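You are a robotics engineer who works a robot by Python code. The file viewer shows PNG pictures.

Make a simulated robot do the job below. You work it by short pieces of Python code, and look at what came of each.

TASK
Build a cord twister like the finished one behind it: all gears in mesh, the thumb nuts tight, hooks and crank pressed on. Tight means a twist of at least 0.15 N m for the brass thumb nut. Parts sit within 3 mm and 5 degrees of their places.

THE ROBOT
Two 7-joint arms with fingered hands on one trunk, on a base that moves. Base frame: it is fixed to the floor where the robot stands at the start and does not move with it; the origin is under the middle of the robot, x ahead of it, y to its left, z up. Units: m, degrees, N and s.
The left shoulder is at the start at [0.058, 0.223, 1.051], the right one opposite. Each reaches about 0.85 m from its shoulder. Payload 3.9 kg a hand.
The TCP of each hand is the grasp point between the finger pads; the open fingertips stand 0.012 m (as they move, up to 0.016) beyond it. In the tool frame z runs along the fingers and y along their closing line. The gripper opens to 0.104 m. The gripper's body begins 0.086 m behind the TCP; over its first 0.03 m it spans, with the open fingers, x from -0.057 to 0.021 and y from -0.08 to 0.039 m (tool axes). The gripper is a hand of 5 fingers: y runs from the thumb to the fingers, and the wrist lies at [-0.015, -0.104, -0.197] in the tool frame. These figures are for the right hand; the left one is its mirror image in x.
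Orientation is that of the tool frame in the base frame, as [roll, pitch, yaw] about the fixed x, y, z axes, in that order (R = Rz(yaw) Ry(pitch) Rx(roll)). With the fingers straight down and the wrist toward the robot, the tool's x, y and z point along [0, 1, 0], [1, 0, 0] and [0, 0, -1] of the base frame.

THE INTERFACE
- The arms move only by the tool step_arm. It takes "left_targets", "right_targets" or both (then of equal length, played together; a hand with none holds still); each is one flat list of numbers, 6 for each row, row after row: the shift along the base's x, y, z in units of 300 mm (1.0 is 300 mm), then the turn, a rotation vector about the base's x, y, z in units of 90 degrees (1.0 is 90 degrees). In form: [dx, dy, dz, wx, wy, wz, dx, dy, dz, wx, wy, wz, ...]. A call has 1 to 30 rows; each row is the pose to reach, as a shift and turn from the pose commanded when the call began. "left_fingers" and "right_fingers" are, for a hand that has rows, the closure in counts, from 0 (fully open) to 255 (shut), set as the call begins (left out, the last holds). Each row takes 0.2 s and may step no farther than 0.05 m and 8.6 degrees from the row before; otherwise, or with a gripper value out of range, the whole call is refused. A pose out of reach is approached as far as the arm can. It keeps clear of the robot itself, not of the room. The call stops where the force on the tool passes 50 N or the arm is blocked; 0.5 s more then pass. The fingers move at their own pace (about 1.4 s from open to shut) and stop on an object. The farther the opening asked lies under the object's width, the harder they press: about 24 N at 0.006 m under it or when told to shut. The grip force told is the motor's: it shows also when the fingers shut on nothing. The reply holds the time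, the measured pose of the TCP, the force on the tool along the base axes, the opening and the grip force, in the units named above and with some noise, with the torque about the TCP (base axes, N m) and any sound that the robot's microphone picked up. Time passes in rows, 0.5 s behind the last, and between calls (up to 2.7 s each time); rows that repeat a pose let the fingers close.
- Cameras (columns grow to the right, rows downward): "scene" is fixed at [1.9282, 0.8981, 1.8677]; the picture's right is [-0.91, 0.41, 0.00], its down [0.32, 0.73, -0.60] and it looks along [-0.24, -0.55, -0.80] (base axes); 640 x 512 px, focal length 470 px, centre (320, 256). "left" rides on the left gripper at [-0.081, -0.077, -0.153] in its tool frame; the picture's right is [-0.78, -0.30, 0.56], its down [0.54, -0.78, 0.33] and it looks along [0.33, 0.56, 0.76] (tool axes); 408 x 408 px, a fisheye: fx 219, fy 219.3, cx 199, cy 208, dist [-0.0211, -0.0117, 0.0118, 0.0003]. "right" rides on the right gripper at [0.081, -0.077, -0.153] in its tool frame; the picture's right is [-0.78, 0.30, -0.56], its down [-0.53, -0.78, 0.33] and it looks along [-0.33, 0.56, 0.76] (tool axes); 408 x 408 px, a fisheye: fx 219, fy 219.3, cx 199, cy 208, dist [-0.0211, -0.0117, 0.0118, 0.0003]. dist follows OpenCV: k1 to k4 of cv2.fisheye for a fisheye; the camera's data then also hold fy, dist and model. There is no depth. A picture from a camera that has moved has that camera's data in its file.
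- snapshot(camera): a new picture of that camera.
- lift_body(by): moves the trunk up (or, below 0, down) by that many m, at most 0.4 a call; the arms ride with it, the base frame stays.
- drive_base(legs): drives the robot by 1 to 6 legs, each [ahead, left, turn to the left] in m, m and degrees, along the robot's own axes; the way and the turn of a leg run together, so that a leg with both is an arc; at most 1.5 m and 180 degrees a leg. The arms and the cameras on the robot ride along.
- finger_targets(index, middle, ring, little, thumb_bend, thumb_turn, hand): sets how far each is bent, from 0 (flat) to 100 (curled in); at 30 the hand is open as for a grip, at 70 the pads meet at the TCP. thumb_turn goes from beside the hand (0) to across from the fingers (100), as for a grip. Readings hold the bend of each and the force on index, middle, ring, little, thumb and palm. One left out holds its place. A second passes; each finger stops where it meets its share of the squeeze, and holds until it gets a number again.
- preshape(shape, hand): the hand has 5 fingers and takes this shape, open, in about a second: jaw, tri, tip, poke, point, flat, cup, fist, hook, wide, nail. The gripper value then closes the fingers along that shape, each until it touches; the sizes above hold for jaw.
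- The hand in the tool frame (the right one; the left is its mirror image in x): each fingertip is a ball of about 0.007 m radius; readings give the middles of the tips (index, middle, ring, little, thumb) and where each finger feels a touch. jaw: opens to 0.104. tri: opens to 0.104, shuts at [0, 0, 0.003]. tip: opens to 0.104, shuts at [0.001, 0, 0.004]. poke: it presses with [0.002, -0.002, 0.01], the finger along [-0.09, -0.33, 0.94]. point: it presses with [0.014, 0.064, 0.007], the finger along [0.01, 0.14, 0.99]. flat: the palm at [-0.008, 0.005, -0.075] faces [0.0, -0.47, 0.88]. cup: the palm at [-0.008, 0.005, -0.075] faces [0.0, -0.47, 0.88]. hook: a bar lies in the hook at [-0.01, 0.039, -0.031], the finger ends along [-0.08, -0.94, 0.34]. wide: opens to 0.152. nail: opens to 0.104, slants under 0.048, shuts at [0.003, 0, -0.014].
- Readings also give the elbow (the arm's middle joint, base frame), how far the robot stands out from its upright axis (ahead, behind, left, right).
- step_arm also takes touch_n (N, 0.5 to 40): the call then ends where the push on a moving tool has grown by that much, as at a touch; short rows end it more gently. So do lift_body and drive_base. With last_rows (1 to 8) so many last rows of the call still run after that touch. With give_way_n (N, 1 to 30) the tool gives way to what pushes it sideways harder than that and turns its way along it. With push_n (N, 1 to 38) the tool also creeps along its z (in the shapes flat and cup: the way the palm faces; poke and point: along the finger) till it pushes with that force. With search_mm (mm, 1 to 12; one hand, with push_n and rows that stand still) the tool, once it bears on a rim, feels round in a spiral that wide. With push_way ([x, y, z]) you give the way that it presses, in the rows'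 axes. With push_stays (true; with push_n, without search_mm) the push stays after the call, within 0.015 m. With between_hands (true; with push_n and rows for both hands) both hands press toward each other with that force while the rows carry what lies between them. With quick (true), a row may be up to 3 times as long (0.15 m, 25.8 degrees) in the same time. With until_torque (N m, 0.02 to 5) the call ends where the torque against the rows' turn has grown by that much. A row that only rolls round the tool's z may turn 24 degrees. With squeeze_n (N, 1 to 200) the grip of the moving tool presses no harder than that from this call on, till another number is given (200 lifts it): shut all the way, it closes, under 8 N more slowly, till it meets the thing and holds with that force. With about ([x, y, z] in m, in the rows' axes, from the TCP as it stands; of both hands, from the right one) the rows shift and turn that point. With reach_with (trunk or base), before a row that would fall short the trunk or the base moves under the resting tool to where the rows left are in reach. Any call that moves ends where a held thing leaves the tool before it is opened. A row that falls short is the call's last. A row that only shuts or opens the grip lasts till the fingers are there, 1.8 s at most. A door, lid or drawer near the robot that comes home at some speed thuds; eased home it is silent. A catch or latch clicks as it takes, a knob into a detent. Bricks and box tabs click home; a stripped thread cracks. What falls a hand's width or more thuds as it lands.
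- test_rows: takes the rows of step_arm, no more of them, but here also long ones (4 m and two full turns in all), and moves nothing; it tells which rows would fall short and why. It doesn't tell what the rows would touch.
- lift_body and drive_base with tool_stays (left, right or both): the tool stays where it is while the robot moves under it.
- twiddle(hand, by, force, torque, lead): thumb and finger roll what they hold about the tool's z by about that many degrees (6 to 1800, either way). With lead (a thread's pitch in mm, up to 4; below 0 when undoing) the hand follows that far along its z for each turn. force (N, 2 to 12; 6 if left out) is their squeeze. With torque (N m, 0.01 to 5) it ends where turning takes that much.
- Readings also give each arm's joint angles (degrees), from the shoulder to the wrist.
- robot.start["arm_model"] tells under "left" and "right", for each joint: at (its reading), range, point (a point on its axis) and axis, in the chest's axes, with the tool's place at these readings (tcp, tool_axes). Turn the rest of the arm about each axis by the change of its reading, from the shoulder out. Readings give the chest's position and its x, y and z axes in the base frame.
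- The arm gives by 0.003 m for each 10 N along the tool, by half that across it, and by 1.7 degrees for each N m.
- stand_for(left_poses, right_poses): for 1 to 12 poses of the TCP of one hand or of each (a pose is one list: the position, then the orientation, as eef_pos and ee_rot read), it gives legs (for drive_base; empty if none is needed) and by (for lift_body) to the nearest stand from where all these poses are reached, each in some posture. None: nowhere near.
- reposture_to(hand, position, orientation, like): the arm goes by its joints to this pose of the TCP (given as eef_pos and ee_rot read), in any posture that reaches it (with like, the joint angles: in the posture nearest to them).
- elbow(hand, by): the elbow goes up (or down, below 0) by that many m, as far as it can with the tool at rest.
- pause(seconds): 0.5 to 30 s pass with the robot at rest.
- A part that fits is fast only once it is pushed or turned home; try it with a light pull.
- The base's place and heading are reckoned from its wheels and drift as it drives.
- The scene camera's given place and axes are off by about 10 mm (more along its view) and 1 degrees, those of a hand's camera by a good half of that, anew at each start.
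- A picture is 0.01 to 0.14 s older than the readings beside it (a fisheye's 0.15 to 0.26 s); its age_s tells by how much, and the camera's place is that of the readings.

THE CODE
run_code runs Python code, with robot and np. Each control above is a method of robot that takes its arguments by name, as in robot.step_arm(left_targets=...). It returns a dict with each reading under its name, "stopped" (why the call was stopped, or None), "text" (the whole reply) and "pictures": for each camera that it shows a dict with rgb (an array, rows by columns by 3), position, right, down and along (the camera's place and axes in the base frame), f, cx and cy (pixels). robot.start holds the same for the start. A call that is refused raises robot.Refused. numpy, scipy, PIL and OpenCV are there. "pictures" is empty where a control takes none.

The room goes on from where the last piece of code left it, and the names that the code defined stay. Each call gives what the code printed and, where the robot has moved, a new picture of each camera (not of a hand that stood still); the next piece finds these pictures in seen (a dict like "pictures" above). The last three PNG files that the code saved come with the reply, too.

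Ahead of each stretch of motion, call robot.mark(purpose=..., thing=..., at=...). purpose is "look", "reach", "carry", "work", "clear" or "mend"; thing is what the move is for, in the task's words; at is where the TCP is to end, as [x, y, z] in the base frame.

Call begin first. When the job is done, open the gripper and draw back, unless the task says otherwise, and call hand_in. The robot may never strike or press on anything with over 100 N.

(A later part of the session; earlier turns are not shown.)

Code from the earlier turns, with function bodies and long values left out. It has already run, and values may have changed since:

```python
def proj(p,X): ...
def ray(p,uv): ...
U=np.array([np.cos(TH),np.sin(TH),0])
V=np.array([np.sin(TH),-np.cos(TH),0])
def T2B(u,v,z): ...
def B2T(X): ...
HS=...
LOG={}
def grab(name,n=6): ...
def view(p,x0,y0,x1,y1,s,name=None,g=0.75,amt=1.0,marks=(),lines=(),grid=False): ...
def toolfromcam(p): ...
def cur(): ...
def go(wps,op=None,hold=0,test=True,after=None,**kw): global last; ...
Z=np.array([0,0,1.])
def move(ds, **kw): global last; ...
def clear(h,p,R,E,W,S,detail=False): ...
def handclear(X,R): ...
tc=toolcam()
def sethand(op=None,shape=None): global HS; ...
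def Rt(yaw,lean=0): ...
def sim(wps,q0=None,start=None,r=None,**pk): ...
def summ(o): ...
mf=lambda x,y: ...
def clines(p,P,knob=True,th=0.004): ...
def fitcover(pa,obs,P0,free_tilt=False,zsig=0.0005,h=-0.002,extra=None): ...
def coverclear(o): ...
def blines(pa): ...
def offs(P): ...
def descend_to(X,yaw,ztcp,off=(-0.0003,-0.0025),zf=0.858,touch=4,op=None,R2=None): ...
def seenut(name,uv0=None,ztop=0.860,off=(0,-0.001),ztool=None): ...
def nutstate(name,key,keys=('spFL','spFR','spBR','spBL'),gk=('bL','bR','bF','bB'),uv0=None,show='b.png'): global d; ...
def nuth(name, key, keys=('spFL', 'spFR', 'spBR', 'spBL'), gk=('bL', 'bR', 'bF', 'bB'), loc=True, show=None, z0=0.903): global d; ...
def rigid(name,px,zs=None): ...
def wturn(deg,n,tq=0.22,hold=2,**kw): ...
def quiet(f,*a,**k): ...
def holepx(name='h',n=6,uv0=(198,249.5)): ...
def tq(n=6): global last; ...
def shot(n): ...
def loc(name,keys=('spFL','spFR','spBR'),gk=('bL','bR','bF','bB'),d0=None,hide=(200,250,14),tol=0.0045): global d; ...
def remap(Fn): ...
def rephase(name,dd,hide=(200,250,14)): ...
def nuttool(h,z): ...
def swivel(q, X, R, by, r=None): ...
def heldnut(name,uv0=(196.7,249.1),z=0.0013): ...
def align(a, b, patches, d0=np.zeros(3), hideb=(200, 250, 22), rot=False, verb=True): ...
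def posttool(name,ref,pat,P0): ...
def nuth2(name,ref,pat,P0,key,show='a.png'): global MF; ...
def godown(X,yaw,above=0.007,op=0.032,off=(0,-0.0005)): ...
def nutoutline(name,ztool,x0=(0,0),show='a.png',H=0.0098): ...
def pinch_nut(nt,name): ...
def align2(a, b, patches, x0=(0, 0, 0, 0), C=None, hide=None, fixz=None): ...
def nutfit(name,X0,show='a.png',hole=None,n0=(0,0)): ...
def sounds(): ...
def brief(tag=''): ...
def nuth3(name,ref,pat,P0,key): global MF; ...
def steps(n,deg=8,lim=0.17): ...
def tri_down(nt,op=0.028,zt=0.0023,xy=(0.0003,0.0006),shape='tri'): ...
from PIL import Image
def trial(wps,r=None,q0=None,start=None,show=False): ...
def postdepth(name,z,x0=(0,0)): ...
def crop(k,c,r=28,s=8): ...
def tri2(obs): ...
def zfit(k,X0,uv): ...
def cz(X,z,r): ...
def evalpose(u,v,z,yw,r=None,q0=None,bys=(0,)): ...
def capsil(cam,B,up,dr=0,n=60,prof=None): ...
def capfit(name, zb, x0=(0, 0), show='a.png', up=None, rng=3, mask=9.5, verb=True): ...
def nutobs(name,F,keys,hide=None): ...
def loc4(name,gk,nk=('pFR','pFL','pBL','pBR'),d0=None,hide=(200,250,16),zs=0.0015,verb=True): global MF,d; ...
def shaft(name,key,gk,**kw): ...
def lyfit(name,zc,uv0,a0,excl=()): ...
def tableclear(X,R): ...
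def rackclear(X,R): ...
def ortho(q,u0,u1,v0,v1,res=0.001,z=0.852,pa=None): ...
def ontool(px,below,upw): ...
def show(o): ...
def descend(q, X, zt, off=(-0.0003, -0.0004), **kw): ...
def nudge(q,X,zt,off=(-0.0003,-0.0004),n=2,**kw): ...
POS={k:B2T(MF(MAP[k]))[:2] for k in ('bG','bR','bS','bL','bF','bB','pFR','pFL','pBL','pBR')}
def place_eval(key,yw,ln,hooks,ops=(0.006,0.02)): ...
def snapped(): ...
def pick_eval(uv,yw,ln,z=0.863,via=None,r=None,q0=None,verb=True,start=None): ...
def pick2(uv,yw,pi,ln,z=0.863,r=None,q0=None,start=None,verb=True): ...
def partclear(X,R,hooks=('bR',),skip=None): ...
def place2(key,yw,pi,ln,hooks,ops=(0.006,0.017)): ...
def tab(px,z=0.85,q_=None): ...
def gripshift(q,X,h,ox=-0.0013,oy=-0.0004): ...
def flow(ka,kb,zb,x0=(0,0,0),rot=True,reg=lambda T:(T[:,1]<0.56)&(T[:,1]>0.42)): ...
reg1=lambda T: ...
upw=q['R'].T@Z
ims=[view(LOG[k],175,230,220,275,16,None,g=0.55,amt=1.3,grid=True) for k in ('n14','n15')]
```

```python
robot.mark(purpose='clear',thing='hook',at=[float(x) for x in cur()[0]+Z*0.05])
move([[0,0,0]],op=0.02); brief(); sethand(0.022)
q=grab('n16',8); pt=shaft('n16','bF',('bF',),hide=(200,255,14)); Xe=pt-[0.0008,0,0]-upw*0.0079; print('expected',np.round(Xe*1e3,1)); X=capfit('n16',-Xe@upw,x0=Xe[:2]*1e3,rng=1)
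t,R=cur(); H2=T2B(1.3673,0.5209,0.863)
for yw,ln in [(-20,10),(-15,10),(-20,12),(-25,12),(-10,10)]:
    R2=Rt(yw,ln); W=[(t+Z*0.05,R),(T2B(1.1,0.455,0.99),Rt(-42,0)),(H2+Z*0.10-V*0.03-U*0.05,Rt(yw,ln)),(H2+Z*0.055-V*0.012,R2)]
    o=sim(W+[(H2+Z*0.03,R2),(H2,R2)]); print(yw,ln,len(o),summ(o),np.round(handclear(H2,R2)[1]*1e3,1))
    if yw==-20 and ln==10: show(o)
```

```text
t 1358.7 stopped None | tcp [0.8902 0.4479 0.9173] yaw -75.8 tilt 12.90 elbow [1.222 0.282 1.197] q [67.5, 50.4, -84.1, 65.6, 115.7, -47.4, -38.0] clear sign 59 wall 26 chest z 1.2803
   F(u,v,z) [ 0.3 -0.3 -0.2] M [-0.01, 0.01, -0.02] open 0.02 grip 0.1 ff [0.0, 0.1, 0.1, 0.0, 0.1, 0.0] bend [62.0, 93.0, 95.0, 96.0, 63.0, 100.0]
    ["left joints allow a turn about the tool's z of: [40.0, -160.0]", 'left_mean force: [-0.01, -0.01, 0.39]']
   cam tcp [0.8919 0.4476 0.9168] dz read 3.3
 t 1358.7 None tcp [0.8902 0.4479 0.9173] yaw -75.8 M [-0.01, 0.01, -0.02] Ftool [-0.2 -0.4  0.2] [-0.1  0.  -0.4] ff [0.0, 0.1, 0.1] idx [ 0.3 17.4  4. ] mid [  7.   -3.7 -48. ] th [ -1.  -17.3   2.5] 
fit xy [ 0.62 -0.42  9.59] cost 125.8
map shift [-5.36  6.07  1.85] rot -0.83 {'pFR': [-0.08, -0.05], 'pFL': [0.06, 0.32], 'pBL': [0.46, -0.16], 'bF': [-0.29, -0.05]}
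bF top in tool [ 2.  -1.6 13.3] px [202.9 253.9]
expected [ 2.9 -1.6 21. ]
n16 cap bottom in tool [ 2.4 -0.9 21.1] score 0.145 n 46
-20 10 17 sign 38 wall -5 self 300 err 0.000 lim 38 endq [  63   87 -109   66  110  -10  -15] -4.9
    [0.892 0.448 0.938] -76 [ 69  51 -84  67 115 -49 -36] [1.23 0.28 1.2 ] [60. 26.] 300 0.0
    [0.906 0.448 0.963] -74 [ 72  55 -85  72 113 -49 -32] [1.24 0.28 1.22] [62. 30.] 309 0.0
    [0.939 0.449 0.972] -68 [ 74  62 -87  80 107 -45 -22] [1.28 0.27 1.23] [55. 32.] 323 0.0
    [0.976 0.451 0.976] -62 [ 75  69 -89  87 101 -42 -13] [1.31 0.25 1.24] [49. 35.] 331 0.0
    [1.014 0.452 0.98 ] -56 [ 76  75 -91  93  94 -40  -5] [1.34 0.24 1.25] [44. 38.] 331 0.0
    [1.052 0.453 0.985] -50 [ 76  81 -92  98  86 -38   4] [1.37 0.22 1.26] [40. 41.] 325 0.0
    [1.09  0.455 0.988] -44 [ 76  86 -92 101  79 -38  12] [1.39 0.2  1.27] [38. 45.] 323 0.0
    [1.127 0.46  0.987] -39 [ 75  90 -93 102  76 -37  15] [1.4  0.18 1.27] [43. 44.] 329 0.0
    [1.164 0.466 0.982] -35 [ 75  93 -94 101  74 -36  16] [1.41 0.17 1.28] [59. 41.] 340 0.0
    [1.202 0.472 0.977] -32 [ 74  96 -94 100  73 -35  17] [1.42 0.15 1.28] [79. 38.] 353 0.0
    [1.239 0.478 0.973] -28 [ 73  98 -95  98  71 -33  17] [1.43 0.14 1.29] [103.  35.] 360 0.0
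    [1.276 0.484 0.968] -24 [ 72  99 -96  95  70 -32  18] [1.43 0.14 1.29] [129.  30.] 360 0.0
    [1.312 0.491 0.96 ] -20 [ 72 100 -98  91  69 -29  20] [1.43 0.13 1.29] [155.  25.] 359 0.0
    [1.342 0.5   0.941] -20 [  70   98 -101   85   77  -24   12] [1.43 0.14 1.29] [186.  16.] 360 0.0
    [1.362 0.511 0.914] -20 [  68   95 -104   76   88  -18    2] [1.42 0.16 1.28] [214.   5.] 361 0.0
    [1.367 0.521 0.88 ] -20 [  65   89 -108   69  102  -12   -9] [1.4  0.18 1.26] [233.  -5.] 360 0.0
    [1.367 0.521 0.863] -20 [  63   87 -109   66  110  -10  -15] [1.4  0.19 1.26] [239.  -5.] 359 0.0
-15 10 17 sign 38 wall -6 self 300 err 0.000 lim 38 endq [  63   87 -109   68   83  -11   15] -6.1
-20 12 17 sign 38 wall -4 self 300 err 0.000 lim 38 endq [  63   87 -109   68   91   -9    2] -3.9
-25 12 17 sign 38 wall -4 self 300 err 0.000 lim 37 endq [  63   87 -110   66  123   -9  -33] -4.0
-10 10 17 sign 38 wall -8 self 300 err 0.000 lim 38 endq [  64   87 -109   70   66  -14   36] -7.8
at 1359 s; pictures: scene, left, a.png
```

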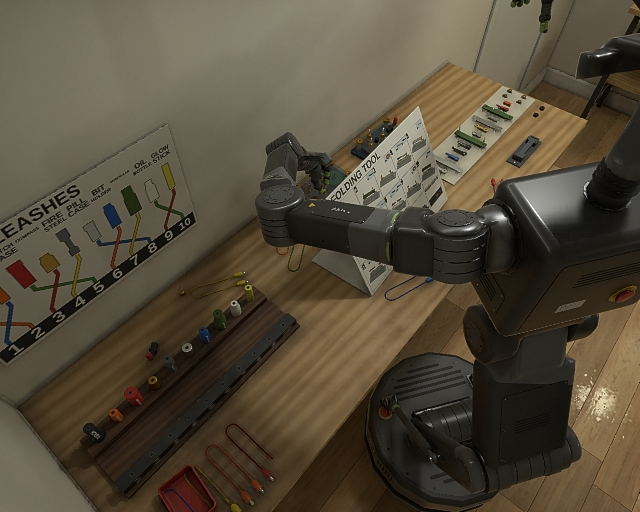

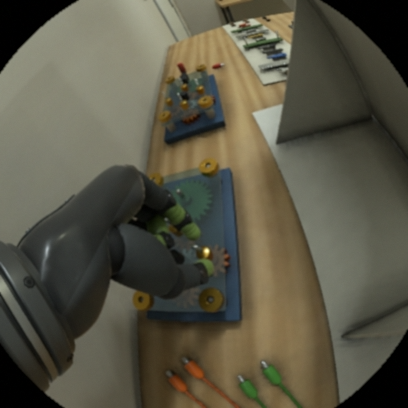

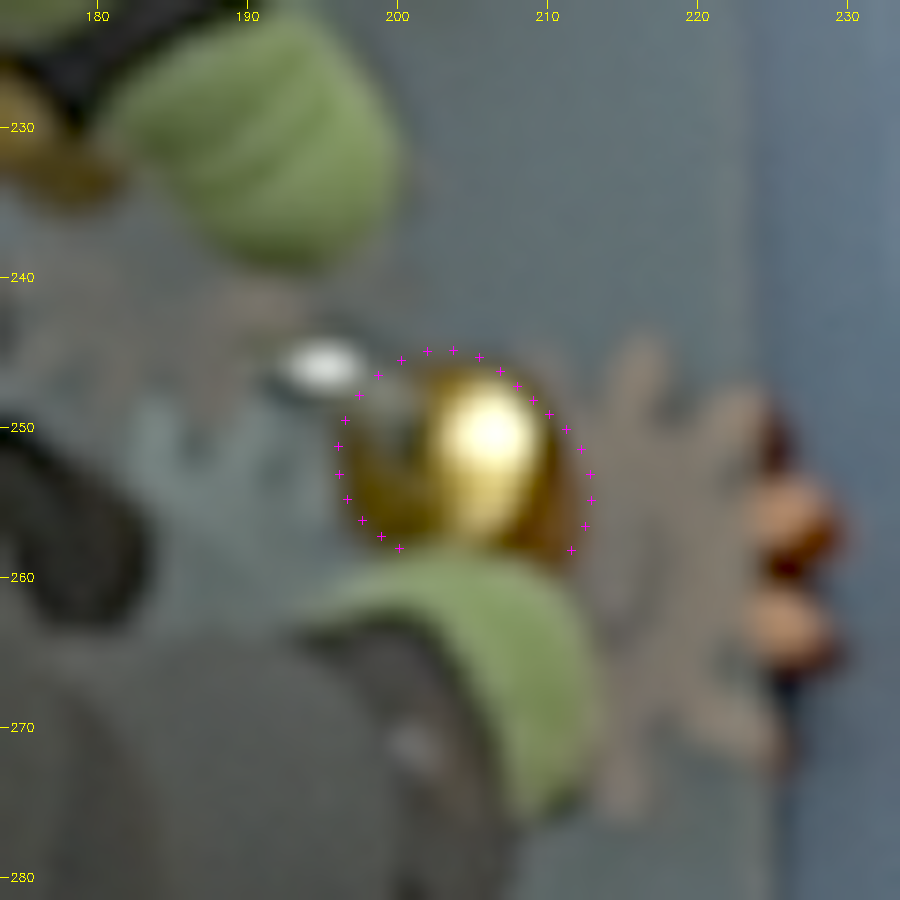

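```python
R2=Rt(-20,11); W=[(t+Z*0.05,R),(T2B(1.1,0.455,0.99),Rt(-42,0)),(H2+Z*0.10-V*0.03-U*0.05,R2),(H2+Z*0.055-V*0.012,R2)]
robot.mark(purpose='reach',thing='hook',at=[float(x) for x in H2])
go(W,hold=1); brief()
q=grab('p0',8); upw=q['R'].T@Z; zb=(q['tcp'][2]+toolfromcam(q)[0][2])/2-0.85; x0=(q['R'].T@(T2B(1.3673,0.5209,0.85)-q['tcp']))[:2]*1e3; print(x0); X=capfit('p0',zb,x0=x0,rng=7); print(zb,np.round(B2T(q['tcp']+q['R']@X),4))
view(q,0,0,408,408,3,'b.png')
```

```text
t 1363.0 stopped None | tcp [1.3654 0.5106 0.9169] yaw -20.3 tilt 11.10 elbow [1.42  0.152 1.28 ] q [60.8, 96.0, -96.6, 78.2, 85.5, -18.4, 3.7] clear sign 215 wall 6 chest z 1.2766
   F(u,v,z) [ 0.2 -0.6  0.3] M [0.03, -0.02, -0.01] open 0.02 grip 0.1 ff [0.0, 0.1, 0.1, 0.0, 0.0, 0.0] bend [62.0, 93.0, 95.0, 96.0, 63.0, 100.0]
    ["left joints allow a turn about the tool's z of: [0.0, 0.0]"]
   cam tcp [1.3659 0.5098 0.9166] yaw -20.3 z axis [ 0.0665  0.1793 -0.9815]
 t 1363.0 None tcp [1.3654 0.5106 0.9169] yaw -20.3 M [0.03, -0.02, -0.01] Ftool [ 0.1 -0.6 -0.3]  ff [0.0, 0.1, 0.0] idx [ 0.3 17.4  4. ] mid [  7.   -3.7 -48. ] th [ -1.  -17.3   2.5] 
[-7.6419  8.9287]
p0 cap bottom in tool [-7.7  8.9 66.5] score 0.104 n 60
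0.0667639856972474 [1.3673 0.5209 0.8501]
at 1363 s; pictures: scene, left, a.png, b.png
```

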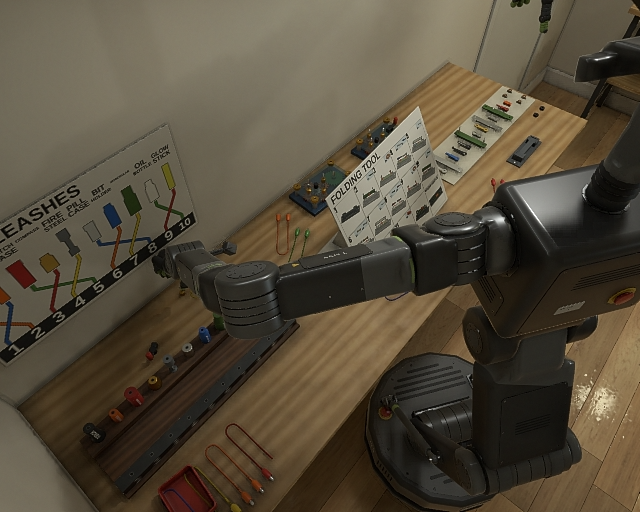

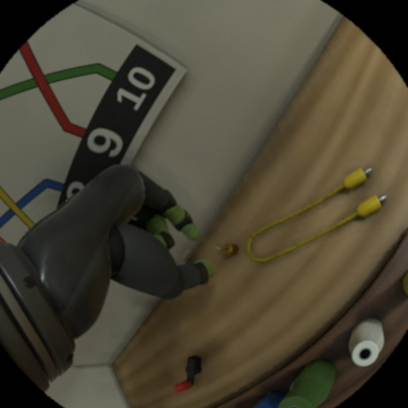

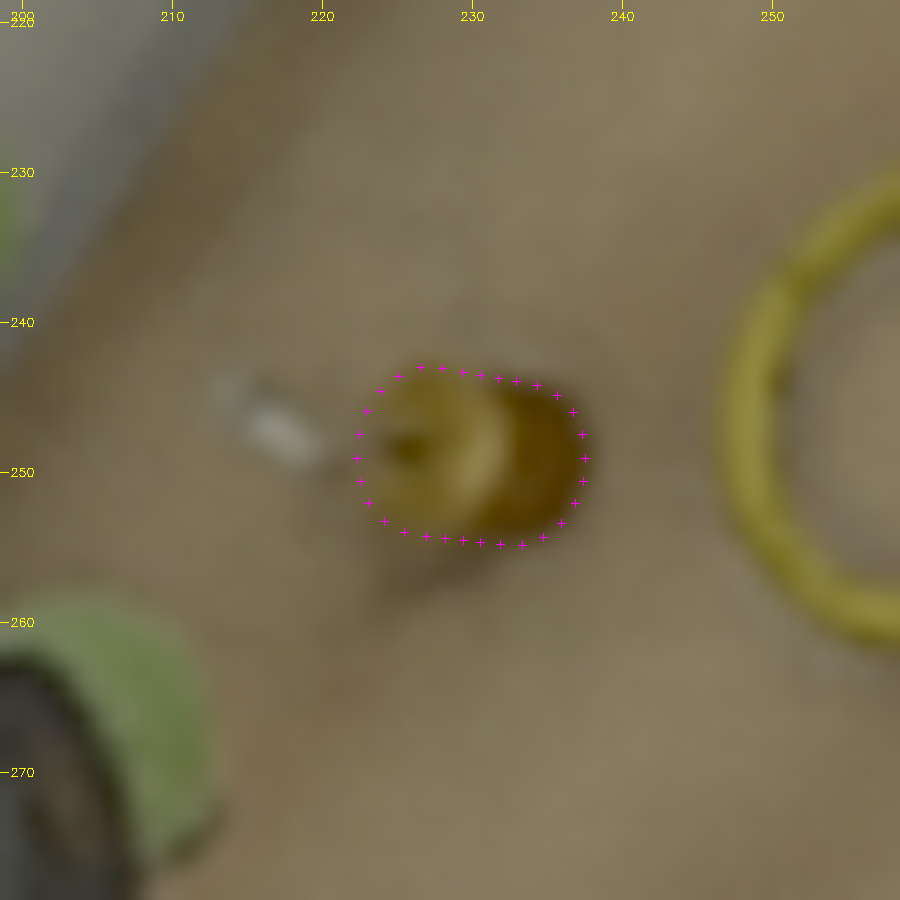

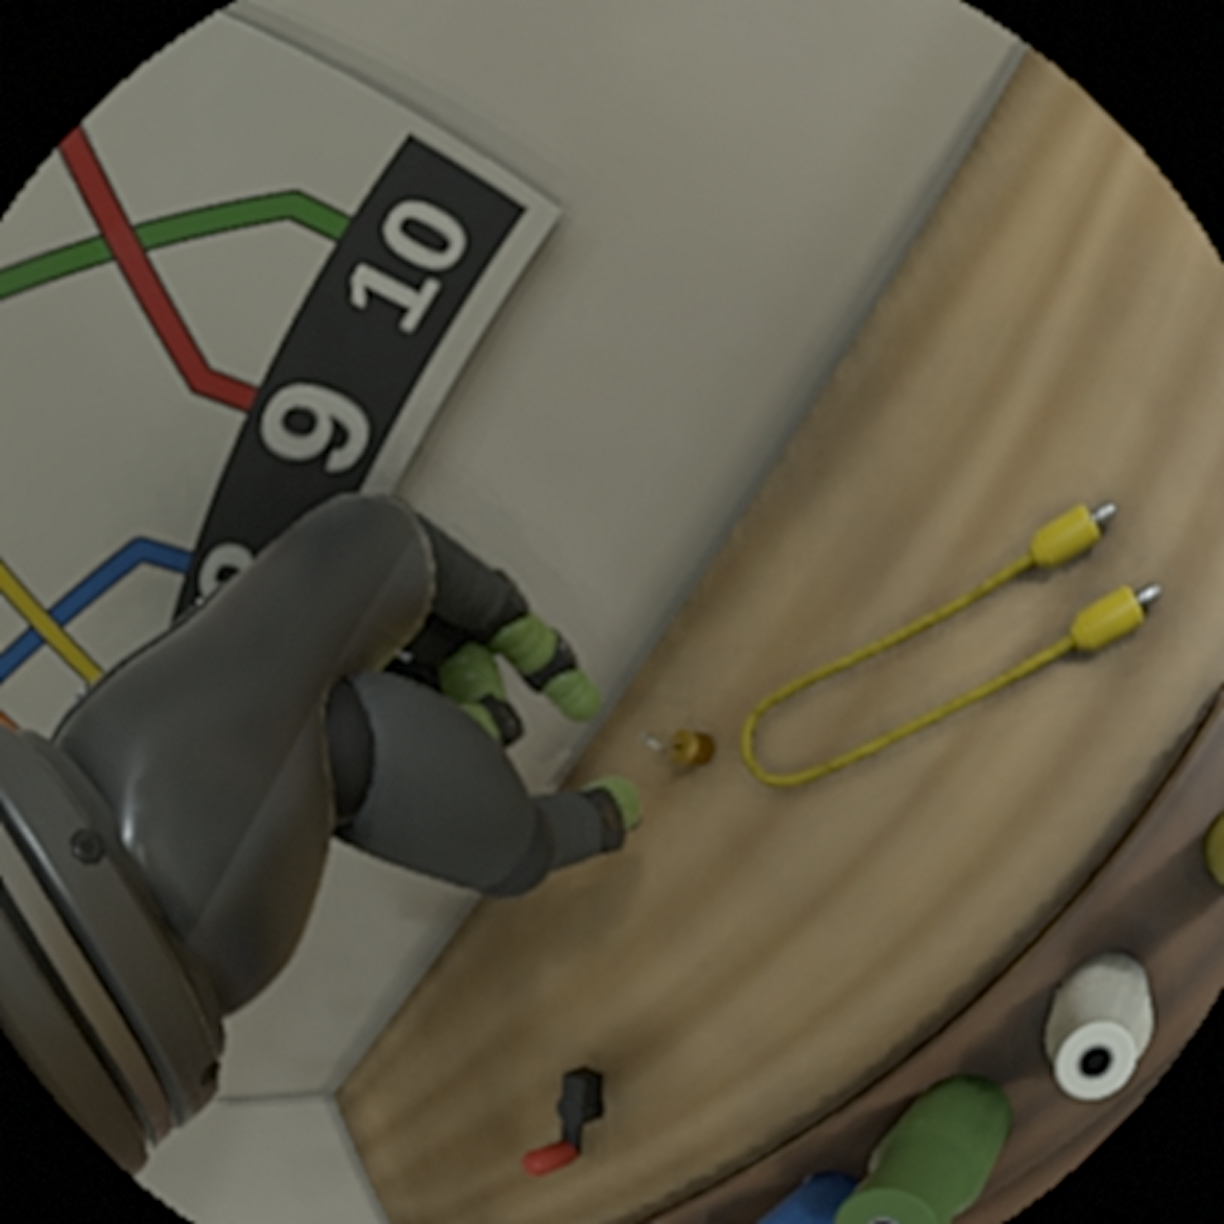

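```python
for px in [(1025,48),(850,345),(700,590),(600,735),(430,970)]: print(px,tab(np.array(px)/3-1/3).round(4))
def onwall(px,v_,q_=None):
    q_=q_ or q; r_=q_['R']@ray(tc,np.array(px,float)); p_=q_['tcp']+q_['R']@np.array(tc['position']); return B2T(p_+r_*((v_-B2T(p_)[1])/(r_@V)))
for v_ in (0.563,0.569): print('poster edge',onwall(np.array((560,208))/3-1/3,v_).round(4),onwall(np.array((400,480))/3-1/3,v_).round(4))
cord=np.array([tab(np.array(p)/3-1/3,0.852) for p in [(800,685),(765,708),(748,740),(758,770),(785,782),(830,768)]]); print(cord.round(4))
dl=gripshift(q,X,0.0095,ox=-0.0003); Xt=q['tcp']+dl; sethand(0.022)
d_,w=clear('left',Xt,q['R'],*[Xt+q['R']@np.array([0.015,-0.1045,-0.197])]*3,True); w=w[:len(HS)]; i=np.argsort(w)[:8]
H=HS.copy(); H[:,0]*=-1; print([(round(w[j]*1e3),round((Xt+q['R']@H[j,:3])[2],3)) for j in i])
th=B2T(Xt+q['R']@np.array([0,-0.019,0.003])); print('thumb',th.round(4),'to cord',np.linalg.norm(cord[:,:2]-th[:2],axis=1).min())
ck=[(582,1075),(580,1105),(570,1148),(533,1163)]; print([tab(np.array(p)/3-1/3,z_).round(4) for p,z_ in zip(ck,(0.862,0.862,0.862,0.885))])
```

```text
(1025, 48) [0.9958 0.5634 0.85  ]
(850, 345) [1.2064 0.5652 0.85  ]
(700, 590) [1.3222 0.5634 0.85  ]
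(600, 735) [1.3963 0.5649 0.85  ]
(430, 970) [1.5773 0.568  0.85  ]
poster edge [1.2428 0.563  0.9802] [1.3275 0.563  0.9795]
poster edge [1.2411 0.569  0.9777] [1.3289 0.569  0.977 ]
[[1.3247 0.5025 0.852 ]
 [1.3387 0.5084 0.852 ]
 [1.3512 0.5063 0.852 ]
 [1.3562 0.496  0.852 ]
 [1.3524 0.4852 0.852 ]
 [1.3384 0.4755 0.852 ]]
[(-4, np.float64(0.947)), (-4, np.float64(0.891)), (-2, np.float64(0.955)), (-1, np.float64(0.943)), (2, np.float64(0.87)), (4, np.float64(0.915)), (6, np.float64(0.898)), (8, np.float64(0.939))]
thumb [1.3739 0.5035 0.8603] to cord 0.01918240164396056
[array([1.4961, 0.4594, 0.862 ]), array([1.5074, 0.4494, 0.862 ]), array([1.529, 0.436, 0.862]), array([1.526 , 0.4349, 0.885 ])]
at 1363 s; pictures: none, as the robot has not moved
```

```python
dl=gripshift(q,X,0.0112,ox=-0.0003,oy=0.0005); lat=dl*[1,1,0]; print(np.round(dl*1e3,1))
move([lat*a+Z*dl[2]*b for a,b in ((0.3,0.1),(0.58,0.32),(0.68,0.56),(0.78,0.78),(0.92,0.94),(1,1),(1,1))],op=0.024); brief(); sethand(0.024)
q=grab('p1',8); upw=q['R'].T@Z; zb=(q['tcp'][2]+toolfromcam(q)[0][2])/2-0.85; X=capfit('p1',zb,x0=(-2,0),rng=4); print(zb,np.round(B2T(q['tcp']+q['R']@X),4),np.round(q['R'].T@gripshift(q,X,0.0095,ox=-0.0008)*1e3,1))
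```

```text
[  4.9  -8.5 -52. ]
t 1364.6 stopped None | tcp [1.368  0.5196 0.8627] yaw -20.4 tilt 11.10 elbow [1.4   0.18  1.258] q [55.9, 88.1, -100.7, 68.6, 97.8, -10.2, -5.0] clear sign 237 wall -3 chest z 1.2766
   F(u,v,z) [-0.1 -0.3  2.1] M [0.03, -0.01, 0.0] open 0.0232 grip 0.1 ff [0.1, 0.0, 0.0, 0.1, 1.5, 0.1] bend [60.0, 93.0, 95.0, 96.0, 62.0, 100.0]
    ["left joints allow a turn about the tool's z of: [0.0, 0.0]", 'left_touch: [-, -, -, -, [-0.003, -0.0229, 0.0118]]']
   cam tcp [1.3691 0.5189 0.862 ] dz read -54.2
 t 1364.6 None tcp [1.368  0.5196 0.8627] yaw -20.4 M [0.03, -0.01, 0.0] Ftool [ 0.2 -0.2 -2.1]  ff [0.1, 0.0, 1.5] idx [-0.7 18.8  4.2] mid [  7.   -3.7 -48. ] th [ -0.1 -19.3   3.2]  [-, -, -, -, [-0.003, -0.0229, 0.0118]]
p1 cap bottom in tool [-2.3  0.9 12.1] score 0.107 n 60
0.012334347707405713 [1.3677 0.5204 0.8504] [ 0.3  1.3 -0.8]
at 1365 s; pictures: scene, left, a.png
```

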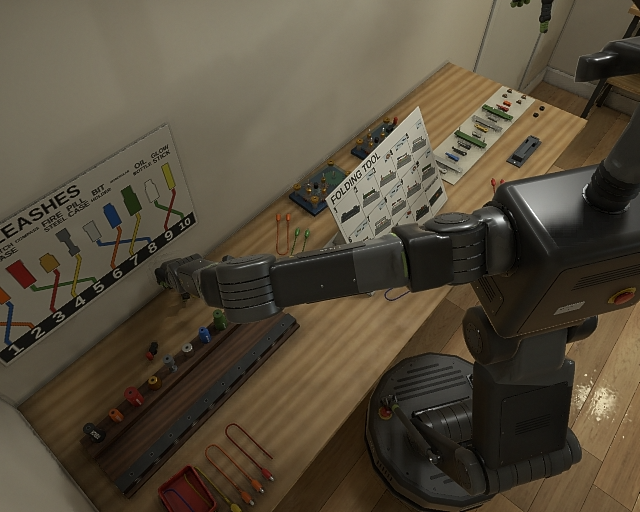

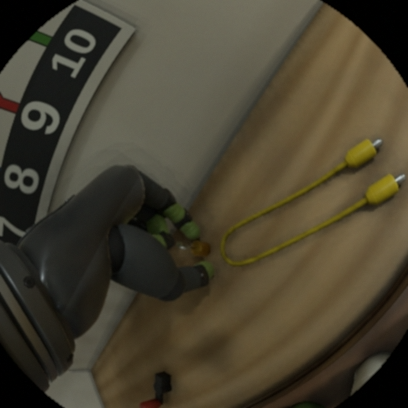

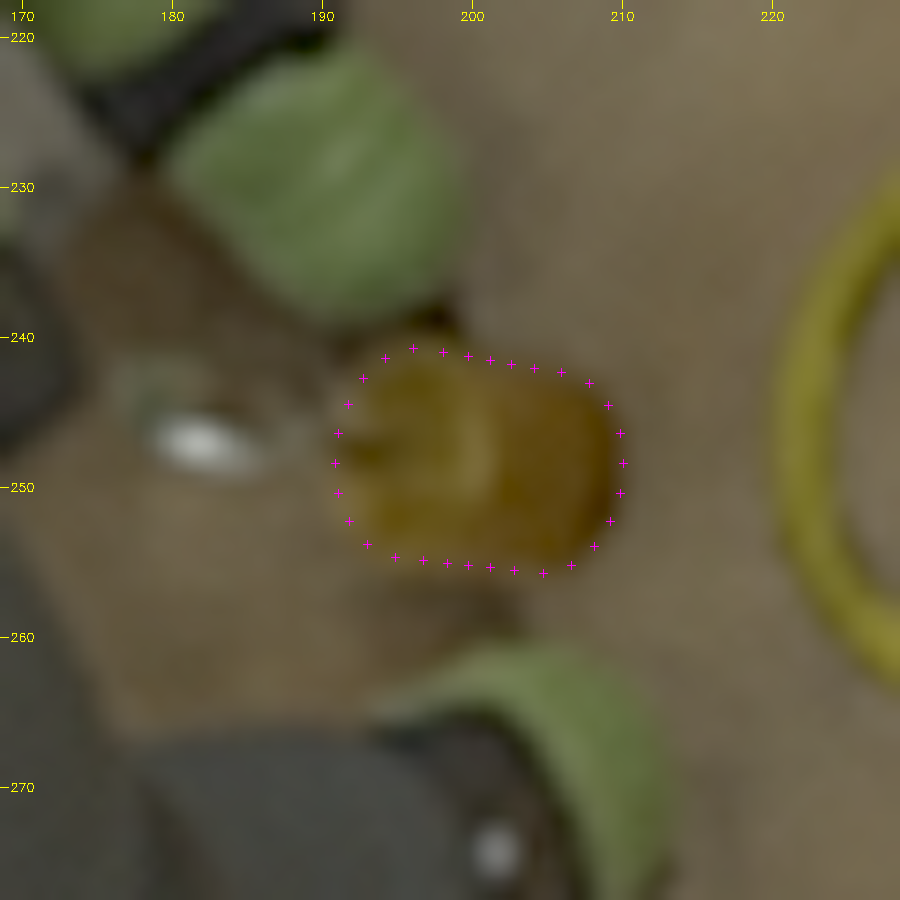

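```python
reg2=lambda T:(T[:,1]<0.56)&(T[:,1]>0.42)
dl=gripshift(q,X,0.0098,ox=-0.0012,oy=0.0002)+Z*0.0005; print(np.round(dl*1e3,1))
move([dl,dl])
q=grab('p2',8); fl=flow('p1','p2',zb,q['R'].T@dl*1e3,reg=reg2); print(fl); zb=0.0122+fl[0][:3]@upw*1e-3
X=capfit('p2',zb,x0=(-3,0),rng=2); e=q['R'].T@gripshift(q,X,0.0098,ox=-0.0012); print(zb,np.round(e*1e3,1),np.round((e-upw*(e@upw))*1e3,1))
```

```text
[ 0.5 -0.7  1.7]
t 1366.0 stopped None | tcp [1.3672 0.5204 0.867 ] yaw -20.4 tilt 11.10 elbow [1.401 0.179 1.257] q [56.3, 88.6, -100.3, 69.1, 96.5, -10.8, -4.0] clear sign 235 wall -4 chest z 1.2766
   F(u,v,z) [-0.5 -0.2 -0.5] M [0.0, 0.04, -0.01] open 0.0233 grip 0.2 ff [0.1, 0.0, 0.0, 0.1, 0.0, 0.0] bend [60.0, 93.0, 95.0, 96.0, 62.0, 100.0]
    ["left joints allow a turn about the tool's z of: [0.0, 0.0]"]
   cam tcp [1.3683 0.5197 0.865 ] dz read 4.3
(array([ 0.4 ,  0.45, -3.36,  0.05,  0.7 ,  0.79]), 11211, 0.73)
p2 cap bottom in tool [-2.8  0.4 15.3] score 0.121 n 60
0.01557491782085385 [0.3 0.8 2.1] [0.7 0.8 0.1]
at 1366 s; pictures: scene, left, a.png
```

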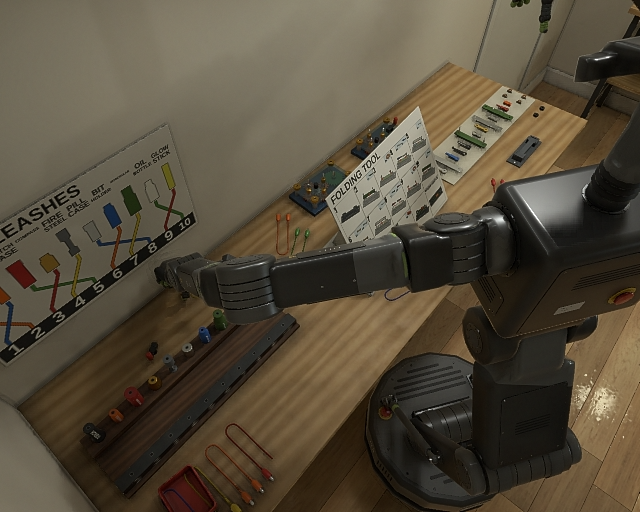

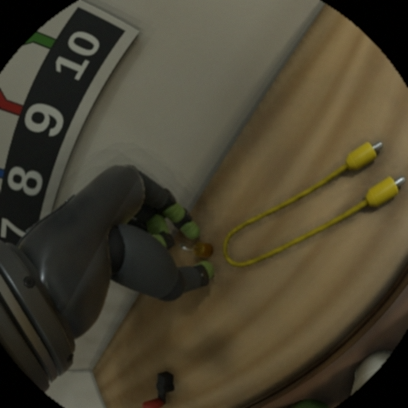

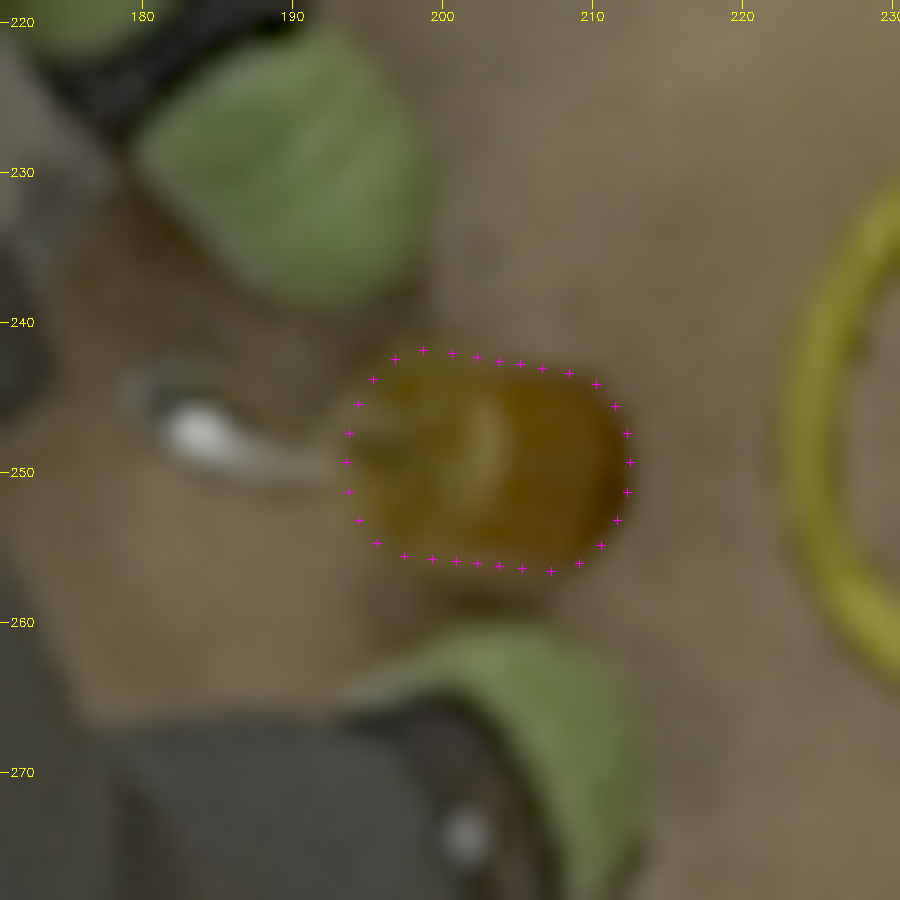

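```python
dl=gripshift(q,X,0.0098,ox=-0.0012,oy=0.0); move([dl,dl])
q=grab('p3',8); fl=flow('p2','p3',zb,q['R'].T@dl*1e3,reg=reg2); print(fl); zb+=fl[0][:3]@upw*1e-3
X=capfit('p3',zb,x0=(-3,0),rng=2); e=q['R'].T@gripshift(q,X,0.0098,ox=-0.0012); eh=e-upw*(e@upw); print(zb,np.round(e*1e3,1),np.round(eh*1e3,1))
if abs(eh[0])<0.0009 and abs(eh[1])<0.002 and 0.0123<zb<0.0143:
    move([[0,0,0]]*3,left_fingers=255,squeeze_n=5.5); brief()
    q=grab('p4',8); fl=flow('p3','p4',zb,(0,0,0),reg=reg2); print(fl); zb+=fl[0][:3]@upw*1e-3; X=capfit('p4',zb,x0=(-2,0),rng=2,show='b.png'); e=q['R'].T@gripshift(q,X,0.0098,ox=-0.0006); print(zb,np.round((e-upw*(e@upw))*1e3,1))
```

```text
t 1366.6 stopped None | tcp [1.369  0.5198 0.866 ] yaw -20.4 tilt 11.10 elbow [1.4   0.182 1.256] q [56.0, 88.3, -100.4, 68.6, 98.4, -10.6, -5.8] clear sign 237 wall -4 chest z 1.2766
   F(u,v,z) [-0.1 -0.4  0.6] M [0.01, -0.01, -0.05] open 0.0233 grip 0.0 ff [0.0, 0.1, 0.0, 0.0, 0.1, 0.0] bend [60.0, 93.0, 95.0, 96.0, 62.0, 100.0]
    ["left joints allow a turn about the tool's z of: [0.0, 0.0]"]
   cam tcp [1.3697 0.5185 0.8646] dz read -1.0
(array([ 1.09,  0.08,  1.27,  0.01,  0.44, -0.66]), 11134, 0.59)
p3 cap bottom in tool [-3.9  0.3 14.1] score 0.125 n 60
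0.014538663993464825 [-0.8  0.7  0.8] [-0.6  0.7 -0.1]
at 1367 s; pictures: scene, a.png
```

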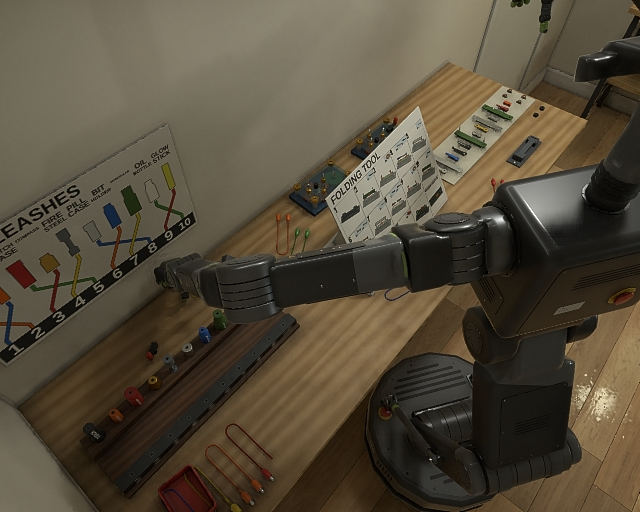

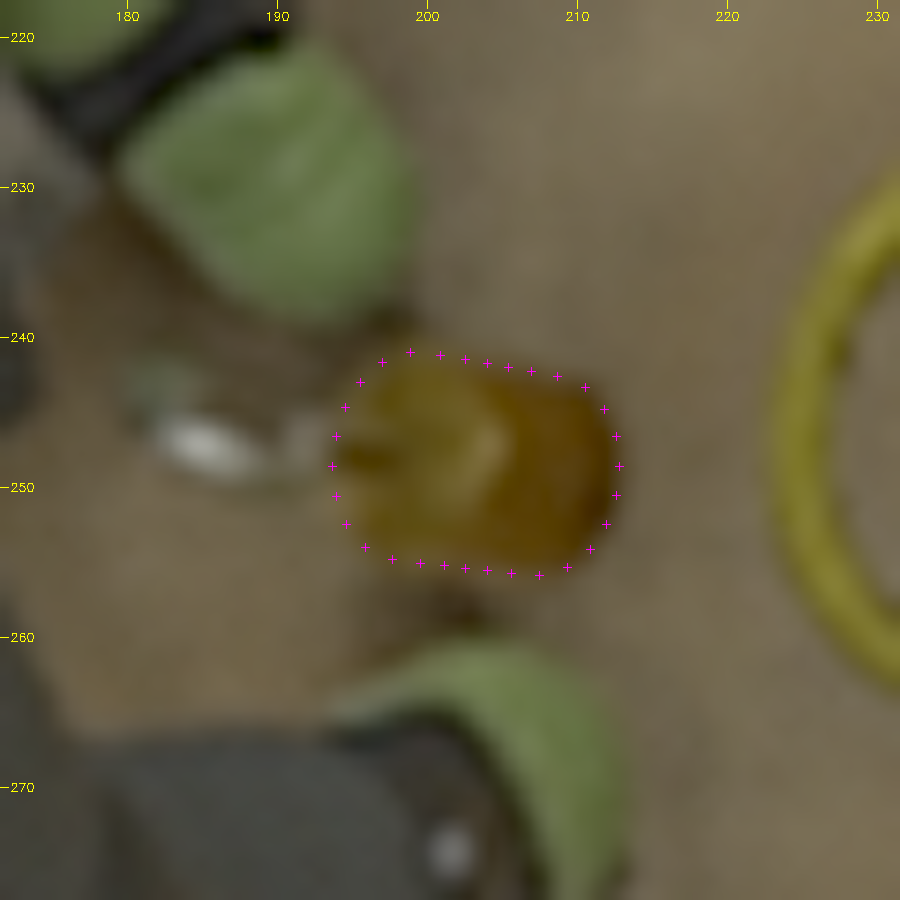

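```python
dl=q['R']@np.array([-0.0005,0.0003,0]); dl[2]=-0.001
move([dl]*4,left_fingers=255,squeeze_n=5.5); brief()
q=grab('p4',8); fl=flow('p3','p4',zb,(0,0,1),reg=reg2); print(fl); zb+=fl[0][:3]@upw*1e-3; X=capfit('p4',zb,x0=(-2,0),rng=2,show='b.png'); e=q['R'].T@gripshift(q,X,0.0098,ox=-0.0006); print(zb,np.round((e-upw*(e@upw))*1e3,1))
```

```text
t 1367.9 stopped None | tcp [1.3683 0.5201 0.8643] yaw -20.4 tilt 11.10 elbow [1.397 0.179 1.257] q [55.9, 88.2, -100.4, 68.6, 98.0, -10.5, -5.3] clear sign 237 wall -4 chest z 1.2766
   F(u,v,z) [-0.1 -0.   0. ] M [0.0, 0.02, -0.02] open 0.01 grip 4.8 ff [5.4, 0.0, 0.0, 0.0, 5.4, 0.1] bend [66.0, 95.0, 97.0, 98.0, 67.0, 100.0]
    ["left joints allow a turn about the tool's z of: [0.0, 0.0]", 'left_mean force: [0.14, 0.01, 0.18]', 'left_touch: [[-0.0002, 0.0073, 0.0047], -, -, -, [-0.0003, -0.0056, 0.0029]]']
   cam tcp [1.3681 0.5198 0.8626] dz read -1.7
 t 1367.9 None tcp [1.3683 0.5201 0.8643] yaw -20.4 M [0.0, 0.02, -0.02] Ftool [-0.1  0.  -0. ] [ 0.2 -0.  -0.1] ff [5.4, 0.0, 5.4] idx [-0.7 12.2  3.5] mid [  8.1  -4.5 -50.2] th [  0.6 -10.7   3. ]  [[-0.0002, 0.0073, 0.0047], -, -, -, [-0.0003, -0.0056, 0.0029]]
(array([-0.87,  0.16,  0.96,  0.06, -1.72,  0.42]), 11143, 0.55)
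p4 cap bottom in tool [-3.   0.8 13.1] score 0.119 n 29
0.01342940438843227 [-0.5  1.2 -0.1]
at 1368 s; pictures: scene, left, b.png
```

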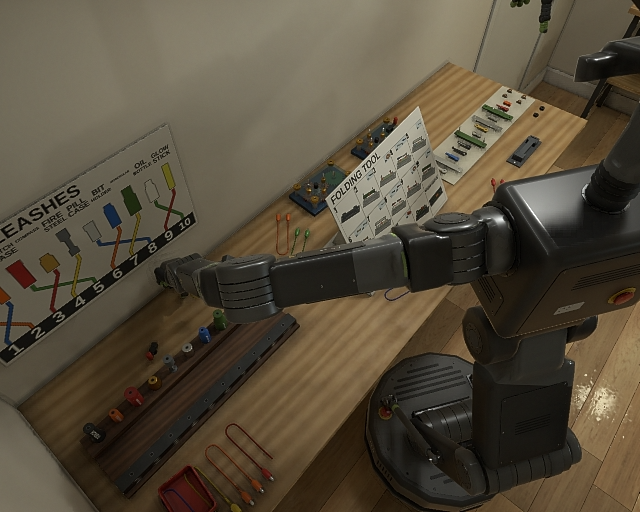

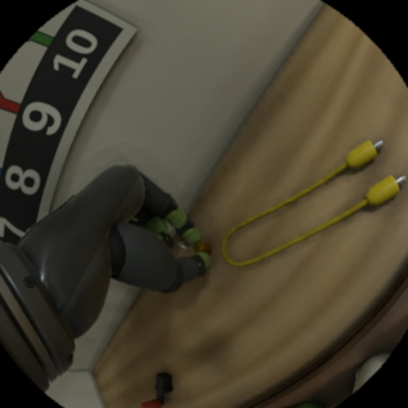

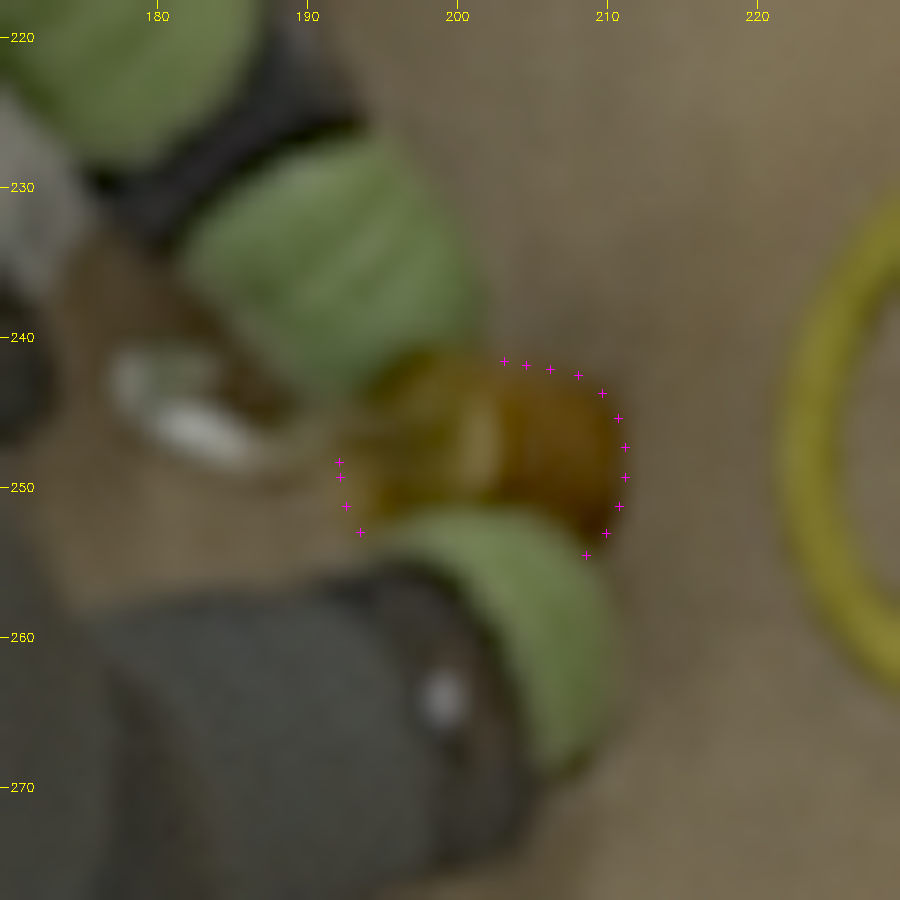

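```python
XB=X.copy(); t,R=cur()
for yw in (-70,-78,-82,-86,-90):
    Rp=Rt(yw,11); Xs=T2B(*POS['bB'],0.8936)-Rp@XB; sethand(0.008); a=partclear(Xs,Rp,('bR','bL','bF'),'bB'); sethand(0.018); b=partclear(Xs,Rp,('bR','bL','bF'),'bB'); sethand(0.008)
    W=[(t+Z*0.045-V*0.018,R),(T2B(1.28,0.48,0.965),Rt(-28,11)),(T2B(1.08,0.47,0.985),Rt(-60,11)),(Xs+Z*0.068+U*0.025-V*0.008,Rt(yw+3,11)),(Xs+Z*0.034,Rp)]
    o=sim(W); o2=sim(W+[(Xs,Rp)]); print(yw,len(o),summ(o),'|',summ(o2[-2:]),'|',a,'|',b)
    if yw==-82: show(o)
```

```text
-70 16 sign 22 wall 4 self 299 err 0.000 lim 43 endq [ 70  51 -83  75  76 -40 -12] | sign 40 wall 4 self 293 err 0.000 lim 63 endq [ 67  49 -84  71  76 -36 -13] | bL 8.3 pBL 12.6 | bL 4.4 pBL 9.1
-78 16 sign 23 wall 4 self 298 err 0.000 lim 43 endq [ 69  50 -82  71  87 -41 -29] | sign 43 wall 5 self 292 err 0.000 lim 65 endq [ 66  48 -82  68  88 -37 -31] | bL 10.0 pBL 11.7 | bL 6.9 pBL 7.6
-82 16 sign 23 wall 4 self 297 err 0.000 lim 43 endq [ 69  50 -81  69  92 -42 -37] | sign 44 wall 5 self 291 err 0.000 lim 64 endq [ 66  48 -81  66  93 -39 -40] | bL 11.0 bR 11.1 | pBL 6.9 bL 8.4
    [1.368 0.512 0.882] -20 [ 57  91 -99  73  91 -13   0] [1.41 0.17 1.27] [228.   4.] 361 0.0
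    [1.356 0.5   0.911] -21 [ 59  96 -96  81  80 -17   9] [1.42 0.15 1.28] [205.  16.] 361 0.0
    [1.328 0.492 0.933] -24 [ 61  98 -94  87  75 -22  13] [1.43 0.14 1.29] [175.  24.] 360 0.0
    [1.297 0.485 0.953] -26 [ 63 100 -91  93  70 -26  16] [1.43 0.14 1.29] [145.  32.] 359 0.0
    [1.263 0.48  0.966] -31 [ 64  99 -89  97  69 -30  15] [1.43 0.14 1.29] [117.  36.] 360 0.0
    [1.225 0.477 0.97 ] -37 [ 64  97 -87  99  70 -31  11] [1.43 0.15 1.29] [92. 37.] 352 0.0
    [1.188 0.475 0.974] -43 [ 65  94 -86 100  72 -33   7] [1.42 0.16 1.28] [69. 37.] 339 0.0
    [1.15  0.473 0.978] -49 [ 66  91 -85 101  74 -34   2] [1.41 0.18 1.27] [48. 38.] 328 0.0
    [1.112 0.472 0.982] -55 [ 67  87 -84 101  76 -36  -3] [1.39 0.19 1.26] [30. 39.] 320 0.0
    [1.075 0.472 0.984] -61 [ 68  82 -83  99  78 -38  -8] [1.38 0.21 1.25] [23. 38.] 318 0.0
    [1.037 0.477 0.982] -65 [ 69  77 -82  96  79 -40 -11] [1.35 0.23 1.24] [27. 33.] 322 0.0
    [1.    0.484 0.98 ] -69 [ 70  71 -82  92  81 -41 -15] [1.33 0.25 1.24] [33. 27.] 330 0.0
    [0.962 0.49  0.978] -73 [ 71  65 -82  87  84 -42 -20] [1.3  0.26 1.23] [40. 21.] 324 0.0
    [0.927 0.497 0.973] -78 [ 71  59 -81  80  87 -43 -27] [1.26 0.27 1.22] [48. 15.] 316 0.0
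    [0.898 0.504 0.955] -81 [ 70  53 -81  73  90 -43 -33] [1.23 0.28 1.21] [59.  8.] 303 0.0
    [0.888 0.507 0.941] -82 [ 69  50 -81  69  92 -42 -37] [1.22 0.28 1.2 ] [60.  5.] 297 0.0
-86 16 sign 23 wall 4 self 296 err 0.000 lim 43 endq [ 69  49 -80  67  96 -44 -45] | sign 45 wall 5 self 289 err 0.000 lim 62 endq [ 65  47 -80  64  97 -41 -48] | bR 9.4 pBL 11.0 | pBL 6.5 bL 10.0
-90 16 sign 23 wall 4 self 294 err 0.000 lim 43 endq [ 69  49 -79  65 100 -46 -52] | sign 45 wall 5 self 287 err 0.000 lim 59 endq [ 65  47 -78  61 101 -43 -56] | bR 7.8 pBL 10.9 | pBL 6.1 bR 8.1
at 1368 s; pictures: none, as the robot has not moved
```

```python
yw=-83; Rp=Rt(yw,11); Xs=T2B(*POS['bB'],0.8936)-Rp@XB
W=[(t+Z*0.045-V*0.018,R),(T2B(1.28,0.48,0.965),Rt(-28,11)),(T2B(1.08,0.475,0.983),Rt(-60,11)),(Xs+Z*0.068+U*0.02-V*0.008,Rt(yw+3,11)),(Xs+Z*0.034-V*0.002,Rp)]
robot.mark(purpose='carry',thing='hook',at=[float(x) for x in Xs])
go(W,step=0.036,hold=1); brief()
q=grab('p5',8); upw=q['R'].T@Z; pt=shaft('p5','bB',()); X=capfit('p5',0.0134,x0=XB[:2]*1e3,rng=1,show=None)
e=pt-[0.0008,0,0]-XB; print('horizontal',np.round((e-upw*(e@upw))*1e3,1),'down',-e@upw)
view(q,170,215,250,295,11,'a.png',g=0.65,amt=1.2,grid=True,marks=[proj(tc,pt)]+list(capsil(tc,XB,upw)[::3]))
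```

```text
t 1371.8 stopped None | tcp [0.8859 0.5051 0.9407] yaw -82.6 tilt 11.00 elbow [1.222 0.282 1.199] q [69.8, 50.8, -81.7, 70.6, 92.6, -41.5, -37.3] clear sign 60 wall 7 chest z 1.2755
   F(u,v,z) [ 0.2  0.2 -0.3] M [0.05, -0.02, 0.03] open 0.0087 grip 5.7 ff [5.2, 0.1, 0.0, 0.0, 5.1, 0.0] bend [65.0, 100.0, 100.0, 100.0, 67.0, 100.0]
    ["left joints allow a turn about the tool's z of: [50.0, -180.0]", 'left_touch: [[-0.0003, 0.0071, 0.004], -, -, -, [0.0004, -0.0055, 0.0032]]']
   cam tcp [0.8859 0.5055 0.9406] yaw -82.6 z axis [ 0.1881  0.0204 -0.9819]
 t 1371.8 None tcp [0.8859 0.5051 0.9407] yaw -82.6 M [0.05, -0.02, 0.03] Ftool [ 0.1 -0.1  0.3]  ff [5.2, 0.1, 5.1] idx [-0.7 12.2  3.5] mid [  7.5  -2.5 -57.9] th [  0.6 -10.7   3. ]  [[-0.0003, 0.0071, 0.004], -, -, -, [0.0004, -0.0055, 0.0032]]
map shift [-7.93  7.01  1.25] rot -0.85 {'pFR': [-0.17, 0.01], 'pFL': [0.16, 0.0], 'pBL': [-0.2, -0.07], 'pBR': [0.27, 0.1]}
bB top in tool [-4.8 -0.1 37.6] px [221.4 253.6]
p5 cap bottom in tool [-2.5  0.7 13.2] score 0.149 n 29
horizontal [ 2.  -0.9  0.4] down 0.024582756874855855
at 1372 s; pictures: scene, left, a.png
```

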